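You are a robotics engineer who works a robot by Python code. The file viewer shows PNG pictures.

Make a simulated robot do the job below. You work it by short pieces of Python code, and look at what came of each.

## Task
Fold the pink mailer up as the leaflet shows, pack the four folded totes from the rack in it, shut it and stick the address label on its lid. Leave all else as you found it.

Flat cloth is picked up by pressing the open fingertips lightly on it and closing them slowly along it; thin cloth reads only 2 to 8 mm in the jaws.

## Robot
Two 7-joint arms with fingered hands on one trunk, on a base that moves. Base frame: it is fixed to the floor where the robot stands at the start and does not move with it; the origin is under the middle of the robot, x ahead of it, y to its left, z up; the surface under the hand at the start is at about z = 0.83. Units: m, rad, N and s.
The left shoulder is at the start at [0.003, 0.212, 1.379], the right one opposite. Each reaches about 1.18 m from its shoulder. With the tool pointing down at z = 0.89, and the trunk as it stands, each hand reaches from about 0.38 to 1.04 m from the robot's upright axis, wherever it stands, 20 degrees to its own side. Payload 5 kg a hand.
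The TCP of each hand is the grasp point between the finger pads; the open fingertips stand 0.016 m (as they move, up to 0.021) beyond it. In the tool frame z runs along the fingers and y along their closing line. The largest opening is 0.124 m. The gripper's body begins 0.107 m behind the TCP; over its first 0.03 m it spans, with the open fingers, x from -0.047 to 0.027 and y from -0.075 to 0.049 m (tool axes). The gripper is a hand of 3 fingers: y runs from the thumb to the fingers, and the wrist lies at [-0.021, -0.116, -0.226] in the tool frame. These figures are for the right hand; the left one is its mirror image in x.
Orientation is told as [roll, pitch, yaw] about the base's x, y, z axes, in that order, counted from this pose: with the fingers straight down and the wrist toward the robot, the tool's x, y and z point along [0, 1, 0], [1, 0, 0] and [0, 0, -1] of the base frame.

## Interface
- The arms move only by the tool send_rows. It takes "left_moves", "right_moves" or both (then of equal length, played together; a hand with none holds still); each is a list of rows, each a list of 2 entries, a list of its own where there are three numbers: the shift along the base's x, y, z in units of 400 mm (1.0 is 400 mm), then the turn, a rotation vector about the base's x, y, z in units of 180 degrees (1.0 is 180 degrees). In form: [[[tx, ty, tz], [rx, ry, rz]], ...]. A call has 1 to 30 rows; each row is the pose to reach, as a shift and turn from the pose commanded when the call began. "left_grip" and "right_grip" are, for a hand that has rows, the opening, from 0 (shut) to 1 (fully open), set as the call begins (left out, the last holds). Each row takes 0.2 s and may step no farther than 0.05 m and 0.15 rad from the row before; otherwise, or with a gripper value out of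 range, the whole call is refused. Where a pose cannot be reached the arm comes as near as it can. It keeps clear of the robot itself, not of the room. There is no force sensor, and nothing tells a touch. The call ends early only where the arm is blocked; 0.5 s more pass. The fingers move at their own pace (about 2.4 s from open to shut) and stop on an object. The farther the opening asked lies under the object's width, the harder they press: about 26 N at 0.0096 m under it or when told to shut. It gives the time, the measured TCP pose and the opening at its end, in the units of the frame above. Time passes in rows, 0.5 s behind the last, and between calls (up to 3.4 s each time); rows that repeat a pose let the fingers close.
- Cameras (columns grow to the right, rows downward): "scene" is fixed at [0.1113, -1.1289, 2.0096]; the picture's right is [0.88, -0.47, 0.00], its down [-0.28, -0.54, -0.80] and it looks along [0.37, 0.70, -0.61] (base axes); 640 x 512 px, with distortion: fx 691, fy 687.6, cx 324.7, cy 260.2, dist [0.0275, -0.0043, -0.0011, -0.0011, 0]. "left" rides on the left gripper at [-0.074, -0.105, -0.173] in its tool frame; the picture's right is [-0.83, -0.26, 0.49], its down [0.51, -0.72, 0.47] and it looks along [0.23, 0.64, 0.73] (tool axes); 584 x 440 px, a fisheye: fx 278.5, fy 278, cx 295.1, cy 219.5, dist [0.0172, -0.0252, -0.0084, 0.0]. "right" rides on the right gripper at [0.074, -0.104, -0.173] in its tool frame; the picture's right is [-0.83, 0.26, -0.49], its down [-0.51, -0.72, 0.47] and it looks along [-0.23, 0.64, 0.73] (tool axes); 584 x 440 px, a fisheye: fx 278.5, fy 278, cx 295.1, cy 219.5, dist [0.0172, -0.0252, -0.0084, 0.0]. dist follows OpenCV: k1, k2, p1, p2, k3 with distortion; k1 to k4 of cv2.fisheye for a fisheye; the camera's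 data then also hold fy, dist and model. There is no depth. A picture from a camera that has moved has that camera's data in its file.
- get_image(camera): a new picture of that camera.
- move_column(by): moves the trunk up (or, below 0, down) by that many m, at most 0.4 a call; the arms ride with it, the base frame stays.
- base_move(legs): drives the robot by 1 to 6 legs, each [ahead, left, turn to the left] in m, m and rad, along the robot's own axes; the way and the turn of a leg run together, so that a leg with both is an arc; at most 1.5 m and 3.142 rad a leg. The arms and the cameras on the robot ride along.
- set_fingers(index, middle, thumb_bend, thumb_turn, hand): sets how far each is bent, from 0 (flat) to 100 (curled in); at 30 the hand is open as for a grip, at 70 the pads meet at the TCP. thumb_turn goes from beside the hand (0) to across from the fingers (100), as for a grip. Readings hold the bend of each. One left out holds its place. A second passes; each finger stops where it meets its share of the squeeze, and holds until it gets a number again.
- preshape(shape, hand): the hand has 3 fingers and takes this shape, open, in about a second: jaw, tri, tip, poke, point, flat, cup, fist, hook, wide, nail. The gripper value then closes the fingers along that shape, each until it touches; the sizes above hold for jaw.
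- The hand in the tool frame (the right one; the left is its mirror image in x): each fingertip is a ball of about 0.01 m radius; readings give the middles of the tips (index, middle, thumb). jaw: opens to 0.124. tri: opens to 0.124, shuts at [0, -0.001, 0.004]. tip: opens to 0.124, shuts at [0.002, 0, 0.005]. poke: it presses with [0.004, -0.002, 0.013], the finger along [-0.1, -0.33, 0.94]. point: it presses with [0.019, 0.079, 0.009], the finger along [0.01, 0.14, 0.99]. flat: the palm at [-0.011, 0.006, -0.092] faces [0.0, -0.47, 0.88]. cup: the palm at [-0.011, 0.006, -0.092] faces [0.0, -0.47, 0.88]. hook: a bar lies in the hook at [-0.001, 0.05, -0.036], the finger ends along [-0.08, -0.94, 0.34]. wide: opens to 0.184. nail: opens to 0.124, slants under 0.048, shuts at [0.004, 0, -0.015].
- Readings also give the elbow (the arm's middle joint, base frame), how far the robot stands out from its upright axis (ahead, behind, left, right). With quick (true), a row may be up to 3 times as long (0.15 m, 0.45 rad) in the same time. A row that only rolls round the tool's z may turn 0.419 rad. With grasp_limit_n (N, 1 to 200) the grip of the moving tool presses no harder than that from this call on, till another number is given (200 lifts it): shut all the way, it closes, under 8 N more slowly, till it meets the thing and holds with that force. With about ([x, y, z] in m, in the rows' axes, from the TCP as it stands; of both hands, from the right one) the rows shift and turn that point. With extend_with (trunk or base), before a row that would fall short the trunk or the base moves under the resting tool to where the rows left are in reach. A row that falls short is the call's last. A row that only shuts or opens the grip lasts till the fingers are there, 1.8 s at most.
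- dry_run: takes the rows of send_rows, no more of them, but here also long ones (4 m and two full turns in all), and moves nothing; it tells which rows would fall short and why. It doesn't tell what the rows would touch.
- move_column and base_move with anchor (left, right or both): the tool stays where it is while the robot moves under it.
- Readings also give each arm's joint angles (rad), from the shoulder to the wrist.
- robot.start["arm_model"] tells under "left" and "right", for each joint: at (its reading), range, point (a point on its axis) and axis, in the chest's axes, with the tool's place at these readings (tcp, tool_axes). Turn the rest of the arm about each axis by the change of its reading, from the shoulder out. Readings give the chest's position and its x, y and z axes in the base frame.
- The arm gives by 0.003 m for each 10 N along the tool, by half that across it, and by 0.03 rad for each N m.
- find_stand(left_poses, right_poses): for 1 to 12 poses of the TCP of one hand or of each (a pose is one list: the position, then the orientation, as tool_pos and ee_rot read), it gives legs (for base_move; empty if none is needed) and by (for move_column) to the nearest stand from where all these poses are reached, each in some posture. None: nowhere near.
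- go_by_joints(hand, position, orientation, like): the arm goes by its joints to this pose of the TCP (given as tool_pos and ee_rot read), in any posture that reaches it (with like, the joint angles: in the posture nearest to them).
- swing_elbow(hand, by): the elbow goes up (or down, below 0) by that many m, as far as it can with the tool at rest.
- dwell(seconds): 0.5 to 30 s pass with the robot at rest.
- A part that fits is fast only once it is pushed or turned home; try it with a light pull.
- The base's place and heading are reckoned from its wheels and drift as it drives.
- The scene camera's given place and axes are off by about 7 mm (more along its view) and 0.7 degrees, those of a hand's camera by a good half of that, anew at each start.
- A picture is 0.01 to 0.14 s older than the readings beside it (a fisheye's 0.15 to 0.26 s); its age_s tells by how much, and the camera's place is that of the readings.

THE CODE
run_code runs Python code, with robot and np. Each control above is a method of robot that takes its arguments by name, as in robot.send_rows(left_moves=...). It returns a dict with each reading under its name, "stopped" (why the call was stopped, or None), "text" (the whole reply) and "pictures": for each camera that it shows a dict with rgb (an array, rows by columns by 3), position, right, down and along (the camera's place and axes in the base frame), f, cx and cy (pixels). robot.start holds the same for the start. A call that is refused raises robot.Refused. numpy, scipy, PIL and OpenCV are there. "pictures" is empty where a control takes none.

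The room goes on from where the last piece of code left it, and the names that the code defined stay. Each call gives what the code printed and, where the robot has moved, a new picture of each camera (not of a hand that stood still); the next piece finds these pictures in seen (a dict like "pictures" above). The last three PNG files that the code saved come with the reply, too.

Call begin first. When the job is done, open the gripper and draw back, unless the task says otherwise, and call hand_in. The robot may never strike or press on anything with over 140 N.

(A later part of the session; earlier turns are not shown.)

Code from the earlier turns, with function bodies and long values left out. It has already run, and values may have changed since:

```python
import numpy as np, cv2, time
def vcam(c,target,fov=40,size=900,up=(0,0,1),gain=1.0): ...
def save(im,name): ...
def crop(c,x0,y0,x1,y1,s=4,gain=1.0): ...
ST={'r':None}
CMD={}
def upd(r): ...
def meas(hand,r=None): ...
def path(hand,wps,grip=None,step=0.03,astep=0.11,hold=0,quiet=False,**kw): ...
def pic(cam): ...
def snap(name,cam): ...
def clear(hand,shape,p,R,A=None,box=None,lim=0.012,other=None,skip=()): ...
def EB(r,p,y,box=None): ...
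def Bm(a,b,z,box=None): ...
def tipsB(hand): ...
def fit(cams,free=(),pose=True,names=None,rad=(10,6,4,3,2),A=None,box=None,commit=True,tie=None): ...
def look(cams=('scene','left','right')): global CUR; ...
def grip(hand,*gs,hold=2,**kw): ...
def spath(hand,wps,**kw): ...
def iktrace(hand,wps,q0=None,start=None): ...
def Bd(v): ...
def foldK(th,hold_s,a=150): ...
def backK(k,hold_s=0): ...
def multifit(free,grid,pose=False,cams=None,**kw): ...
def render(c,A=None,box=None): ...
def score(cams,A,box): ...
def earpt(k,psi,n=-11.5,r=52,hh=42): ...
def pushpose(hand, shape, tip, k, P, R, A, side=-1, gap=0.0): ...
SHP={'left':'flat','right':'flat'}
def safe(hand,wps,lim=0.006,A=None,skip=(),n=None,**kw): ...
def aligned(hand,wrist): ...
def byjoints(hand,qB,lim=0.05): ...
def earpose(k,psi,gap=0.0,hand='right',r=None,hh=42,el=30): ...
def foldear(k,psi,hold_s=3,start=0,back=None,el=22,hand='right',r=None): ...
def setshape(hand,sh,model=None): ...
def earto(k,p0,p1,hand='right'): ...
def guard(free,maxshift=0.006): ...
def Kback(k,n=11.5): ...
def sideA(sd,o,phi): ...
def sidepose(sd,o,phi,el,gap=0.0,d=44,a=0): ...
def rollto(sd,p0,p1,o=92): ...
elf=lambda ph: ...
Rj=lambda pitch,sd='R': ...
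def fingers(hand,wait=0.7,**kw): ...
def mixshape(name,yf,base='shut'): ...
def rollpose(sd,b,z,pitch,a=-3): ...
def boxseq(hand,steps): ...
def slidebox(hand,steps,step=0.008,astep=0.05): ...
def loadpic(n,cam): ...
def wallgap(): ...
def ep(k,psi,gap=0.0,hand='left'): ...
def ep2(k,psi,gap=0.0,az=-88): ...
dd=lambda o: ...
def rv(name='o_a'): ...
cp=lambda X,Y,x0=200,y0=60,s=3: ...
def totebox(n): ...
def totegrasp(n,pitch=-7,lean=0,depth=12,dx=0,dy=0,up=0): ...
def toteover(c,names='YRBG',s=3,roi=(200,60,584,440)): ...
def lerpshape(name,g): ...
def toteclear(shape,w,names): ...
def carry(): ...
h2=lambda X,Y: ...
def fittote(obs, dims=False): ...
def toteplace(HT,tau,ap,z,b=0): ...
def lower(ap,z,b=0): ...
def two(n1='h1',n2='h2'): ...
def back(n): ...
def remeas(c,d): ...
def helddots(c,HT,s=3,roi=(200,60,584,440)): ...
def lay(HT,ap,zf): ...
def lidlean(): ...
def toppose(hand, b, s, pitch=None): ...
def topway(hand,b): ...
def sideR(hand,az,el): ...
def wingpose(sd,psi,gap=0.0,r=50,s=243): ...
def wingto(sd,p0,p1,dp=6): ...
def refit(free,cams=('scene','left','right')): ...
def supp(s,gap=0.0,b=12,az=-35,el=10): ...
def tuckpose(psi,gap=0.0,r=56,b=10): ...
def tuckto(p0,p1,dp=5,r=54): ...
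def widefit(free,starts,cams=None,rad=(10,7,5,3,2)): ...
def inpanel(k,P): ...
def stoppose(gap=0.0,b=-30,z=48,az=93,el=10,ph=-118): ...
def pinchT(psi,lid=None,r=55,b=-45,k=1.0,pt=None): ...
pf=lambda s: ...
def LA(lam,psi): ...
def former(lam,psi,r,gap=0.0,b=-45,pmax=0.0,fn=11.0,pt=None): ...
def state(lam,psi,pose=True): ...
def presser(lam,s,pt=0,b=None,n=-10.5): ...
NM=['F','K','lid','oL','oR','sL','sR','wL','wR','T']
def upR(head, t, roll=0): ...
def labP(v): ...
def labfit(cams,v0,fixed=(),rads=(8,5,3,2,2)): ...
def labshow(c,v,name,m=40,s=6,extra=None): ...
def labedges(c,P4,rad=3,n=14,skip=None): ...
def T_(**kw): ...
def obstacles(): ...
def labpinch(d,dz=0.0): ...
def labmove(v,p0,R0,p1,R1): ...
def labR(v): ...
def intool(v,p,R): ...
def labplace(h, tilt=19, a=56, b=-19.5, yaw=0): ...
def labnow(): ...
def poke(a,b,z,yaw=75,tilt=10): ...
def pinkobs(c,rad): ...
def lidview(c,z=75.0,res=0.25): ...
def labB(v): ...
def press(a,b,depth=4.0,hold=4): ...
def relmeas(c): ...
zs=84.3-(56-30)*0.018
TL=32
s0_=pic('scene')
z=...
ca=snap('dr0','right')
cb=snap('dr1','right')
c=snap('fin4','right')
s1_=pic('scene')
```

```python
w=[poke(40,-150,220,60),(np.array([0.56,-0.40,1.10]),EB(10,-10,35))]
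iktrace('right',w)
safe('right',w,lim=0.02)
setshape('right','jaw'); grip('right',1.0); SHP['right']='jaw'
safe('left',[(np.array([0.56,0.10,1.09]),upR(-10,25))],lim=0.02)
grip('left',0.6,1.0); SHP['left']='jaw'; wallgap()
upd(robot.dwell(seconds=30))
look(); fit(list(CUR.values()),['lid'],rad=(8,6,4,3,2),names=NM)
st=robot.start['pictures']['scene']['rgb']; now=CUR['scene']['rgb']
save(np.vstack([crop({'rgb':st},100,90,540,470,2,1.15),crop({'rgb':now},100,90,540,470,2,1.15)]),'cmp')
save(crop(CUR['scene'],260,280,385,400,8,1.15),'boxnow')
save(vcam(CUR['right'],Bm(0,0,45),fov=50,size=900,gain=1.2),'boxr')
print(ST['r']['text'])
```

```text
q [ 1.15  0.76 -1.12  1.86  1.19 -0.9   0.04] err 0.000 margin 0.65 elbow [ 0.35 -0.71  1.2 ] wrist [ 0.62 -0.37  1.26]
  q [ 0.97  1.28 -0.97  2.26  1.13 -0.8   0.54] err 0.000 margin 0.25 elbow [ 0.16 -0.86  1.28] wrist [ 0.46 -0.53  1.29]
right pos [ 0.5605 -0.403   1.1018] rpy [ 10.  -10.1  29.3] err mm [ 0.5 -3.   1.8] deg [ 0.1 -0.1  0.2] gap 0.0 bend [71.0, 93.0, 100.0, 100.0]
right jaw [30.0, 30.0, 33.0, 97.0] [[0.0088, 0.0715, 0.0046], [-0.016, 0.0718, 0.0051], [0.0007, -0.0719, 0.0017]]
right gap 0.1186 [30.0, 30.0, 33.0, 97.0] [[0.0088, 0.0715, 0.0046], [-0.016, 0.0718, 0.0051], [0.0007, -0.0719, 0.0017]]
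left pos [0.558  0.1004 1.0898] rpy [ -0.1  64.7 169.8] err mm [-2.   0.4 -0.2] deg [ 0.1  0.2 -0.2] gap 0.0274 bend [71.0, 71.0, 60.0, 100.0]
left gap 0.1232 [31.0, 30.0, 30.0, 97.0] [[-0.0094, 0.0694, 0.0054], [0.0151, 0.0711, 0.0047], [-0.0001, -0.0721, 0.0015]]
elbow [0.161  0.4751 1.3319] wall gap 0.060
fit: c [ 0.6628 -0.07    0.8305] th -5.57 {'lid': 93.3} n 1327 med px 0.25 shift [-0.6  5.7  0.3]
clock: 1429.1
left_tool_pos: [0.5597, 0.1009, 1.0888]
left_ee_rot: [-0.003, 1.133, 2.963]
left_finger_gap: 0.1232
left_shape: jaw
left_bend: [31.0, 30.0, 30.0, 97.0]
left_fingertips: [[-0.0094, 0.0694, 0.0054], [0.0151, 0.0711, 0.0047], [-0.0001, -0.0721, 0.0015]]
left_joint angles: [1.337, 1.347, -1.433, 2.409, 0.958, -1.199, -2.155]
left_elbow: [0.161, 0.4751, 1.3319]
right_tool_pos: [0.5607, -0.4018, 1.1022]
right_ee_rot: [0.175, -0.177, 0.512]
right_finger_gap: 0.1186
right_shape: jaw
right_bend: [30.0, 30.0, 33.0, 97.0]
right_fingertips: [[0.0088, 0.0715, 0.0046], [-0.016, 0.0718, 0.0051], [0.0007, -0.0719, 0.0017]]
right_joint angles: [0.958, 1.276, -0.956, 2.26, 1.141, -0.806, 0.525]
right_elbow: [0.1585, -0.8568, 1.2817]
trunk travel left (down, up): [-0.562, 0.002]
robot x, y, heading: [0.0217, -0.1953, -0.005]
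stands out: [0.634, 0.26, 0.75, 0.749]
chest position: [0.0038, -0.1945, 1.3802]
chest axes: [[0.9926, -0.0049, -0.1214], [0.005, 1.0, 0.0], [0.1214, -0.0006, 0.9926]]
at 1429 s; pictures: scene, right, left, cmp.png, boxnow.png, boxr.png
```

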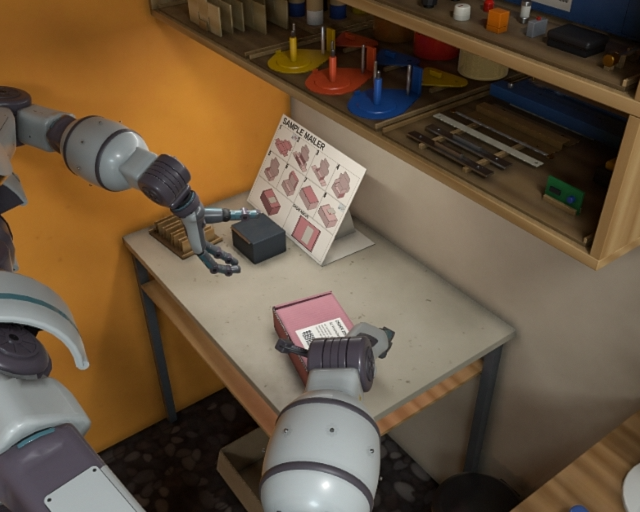

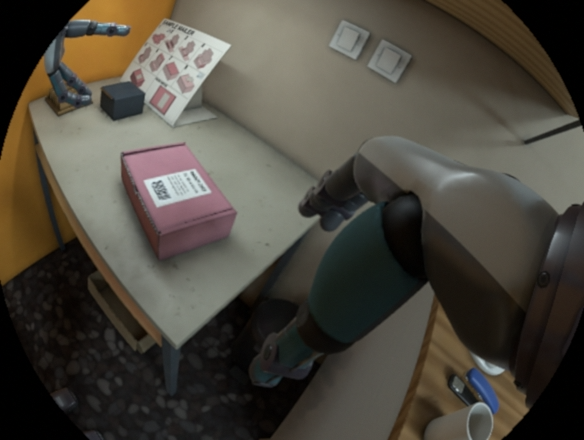

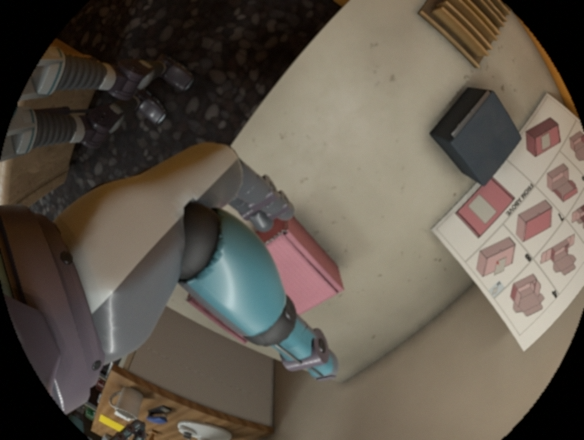

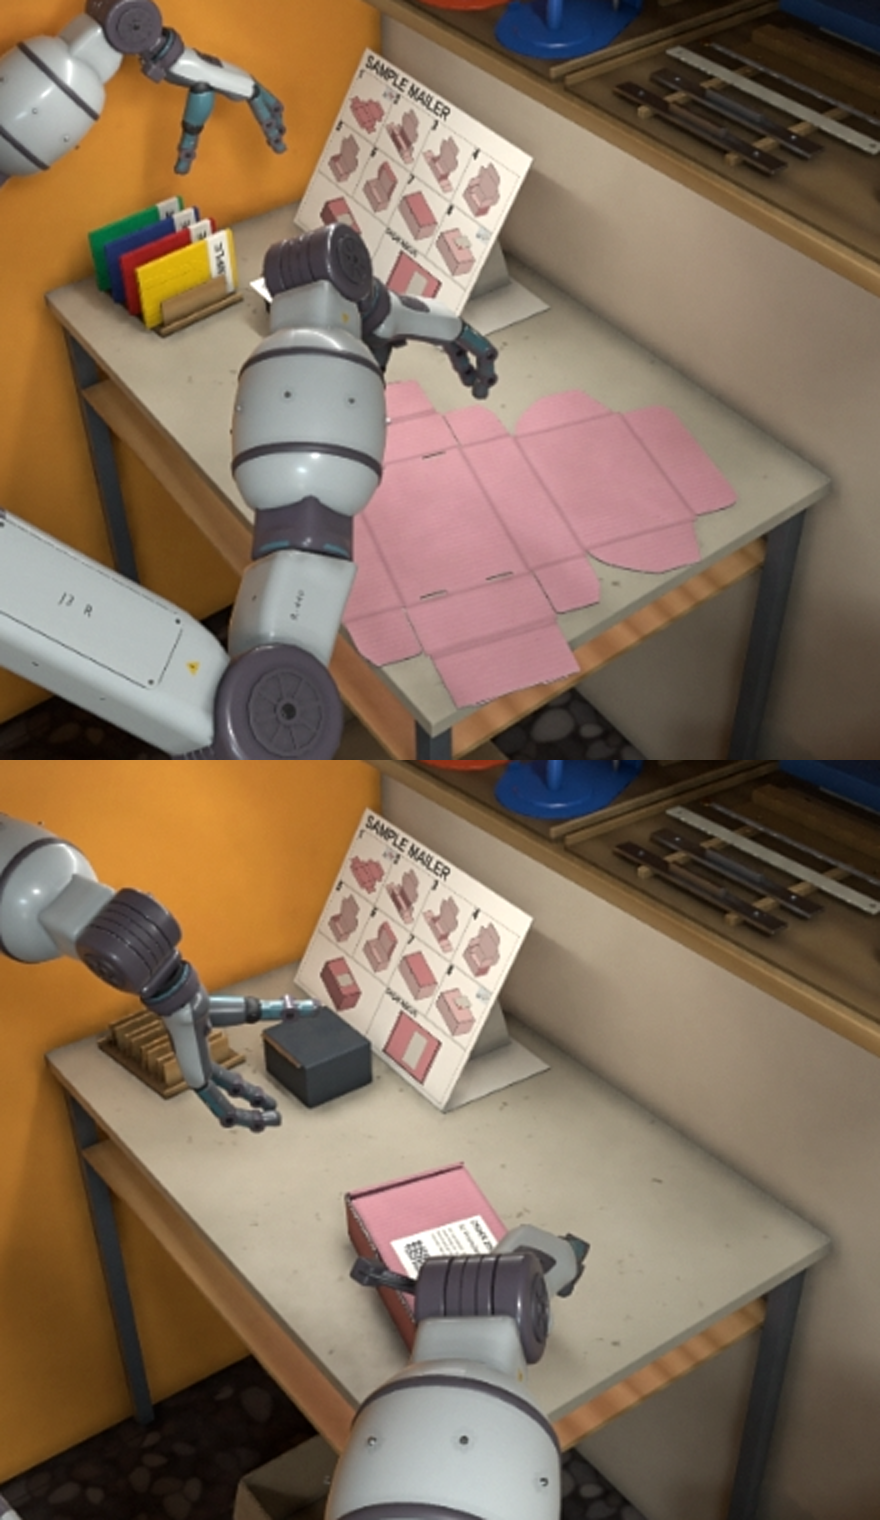

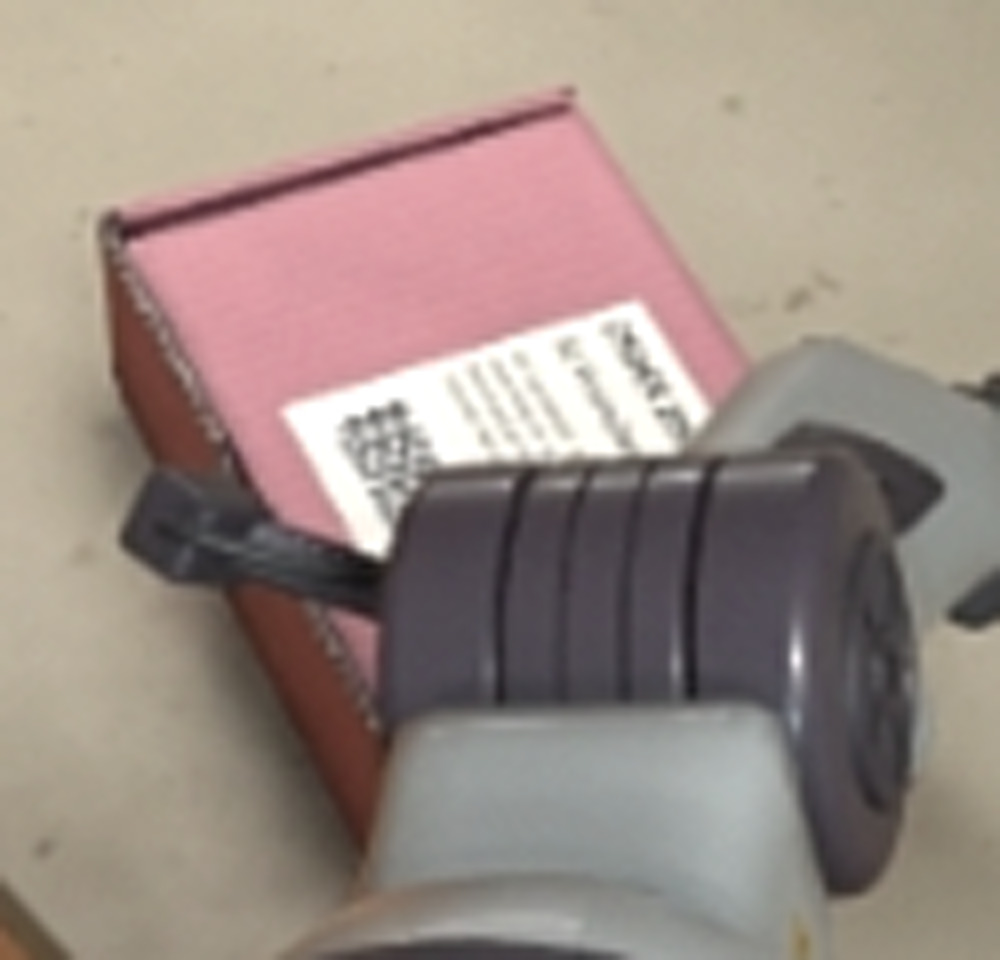

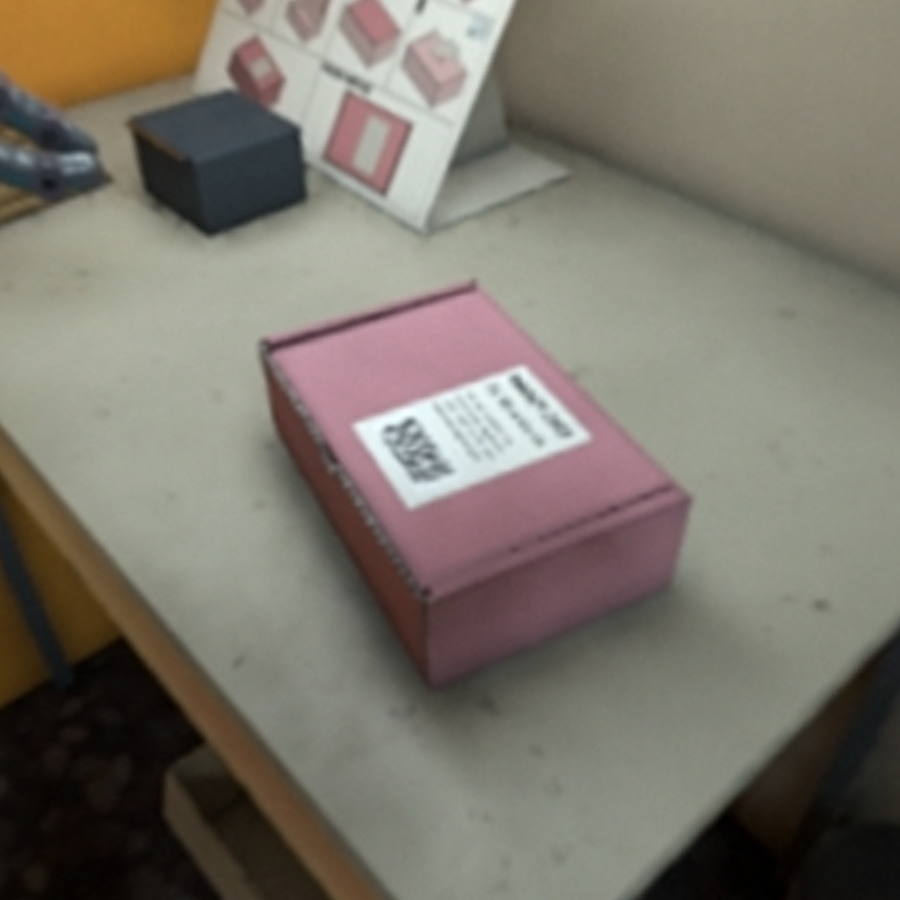

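```python
safe('left',[(np.array([0.57,0.19,1.15]),upR(0,25))],lim=0.03); wallgap()
c=snap('last','right'); save(vcam(c,Bm(0,0,45),fov=42,size=800,gain=1.2),'boxr')
print(clear('left','jaw',*meas('left'),lim=0.15),clear('right','jaw',*meas('right'),lim=0.15))
```

```text
left pos [0.5715 0.1918 1.151 ] rpy [   0.5   64.8 -179.8] err mm [1.5 1.8 1. ] deg [-0.2  0.2 -0.3] gap 0.1232 bend [31.0, 30.0, 30.0, 97.0]
elbow [0.1108 0.4906 1.3649] wall gap 0.038
{} {}
at 1430 s; pictures: scene, left, boxr.png
```

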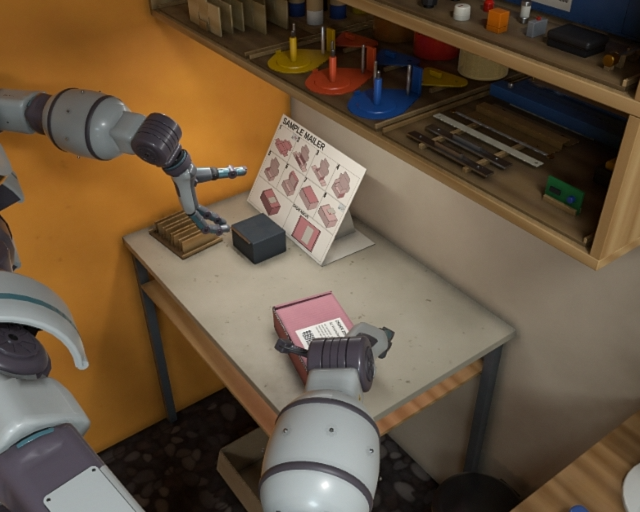

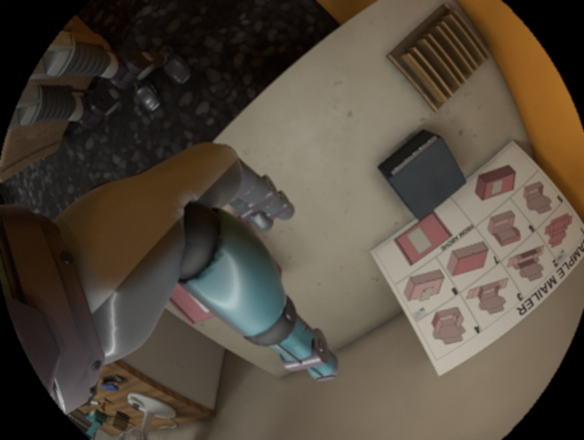

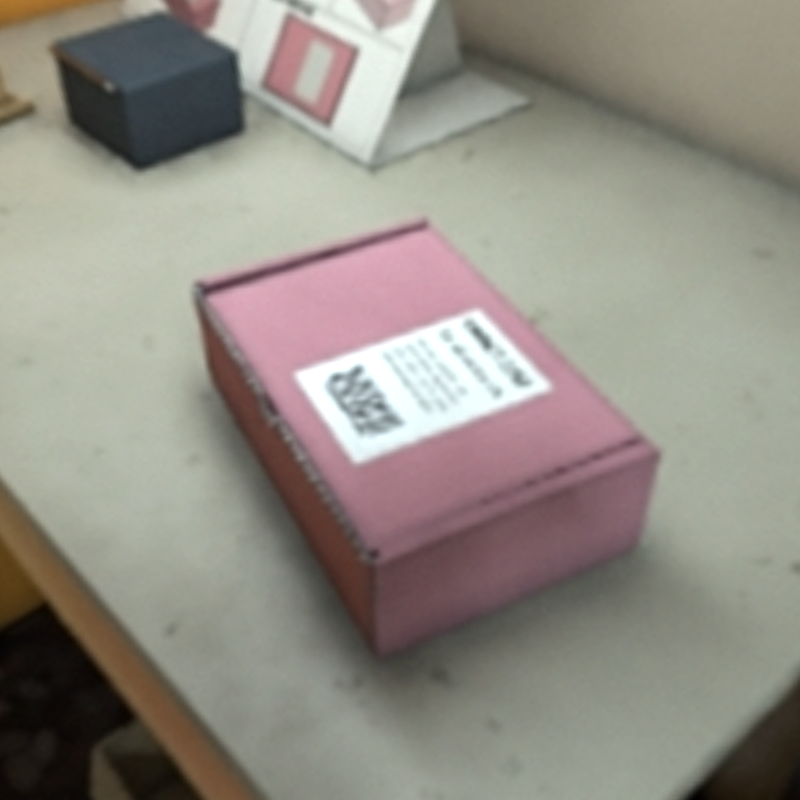

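Request:
hand_in()

```text
Handed in.
```

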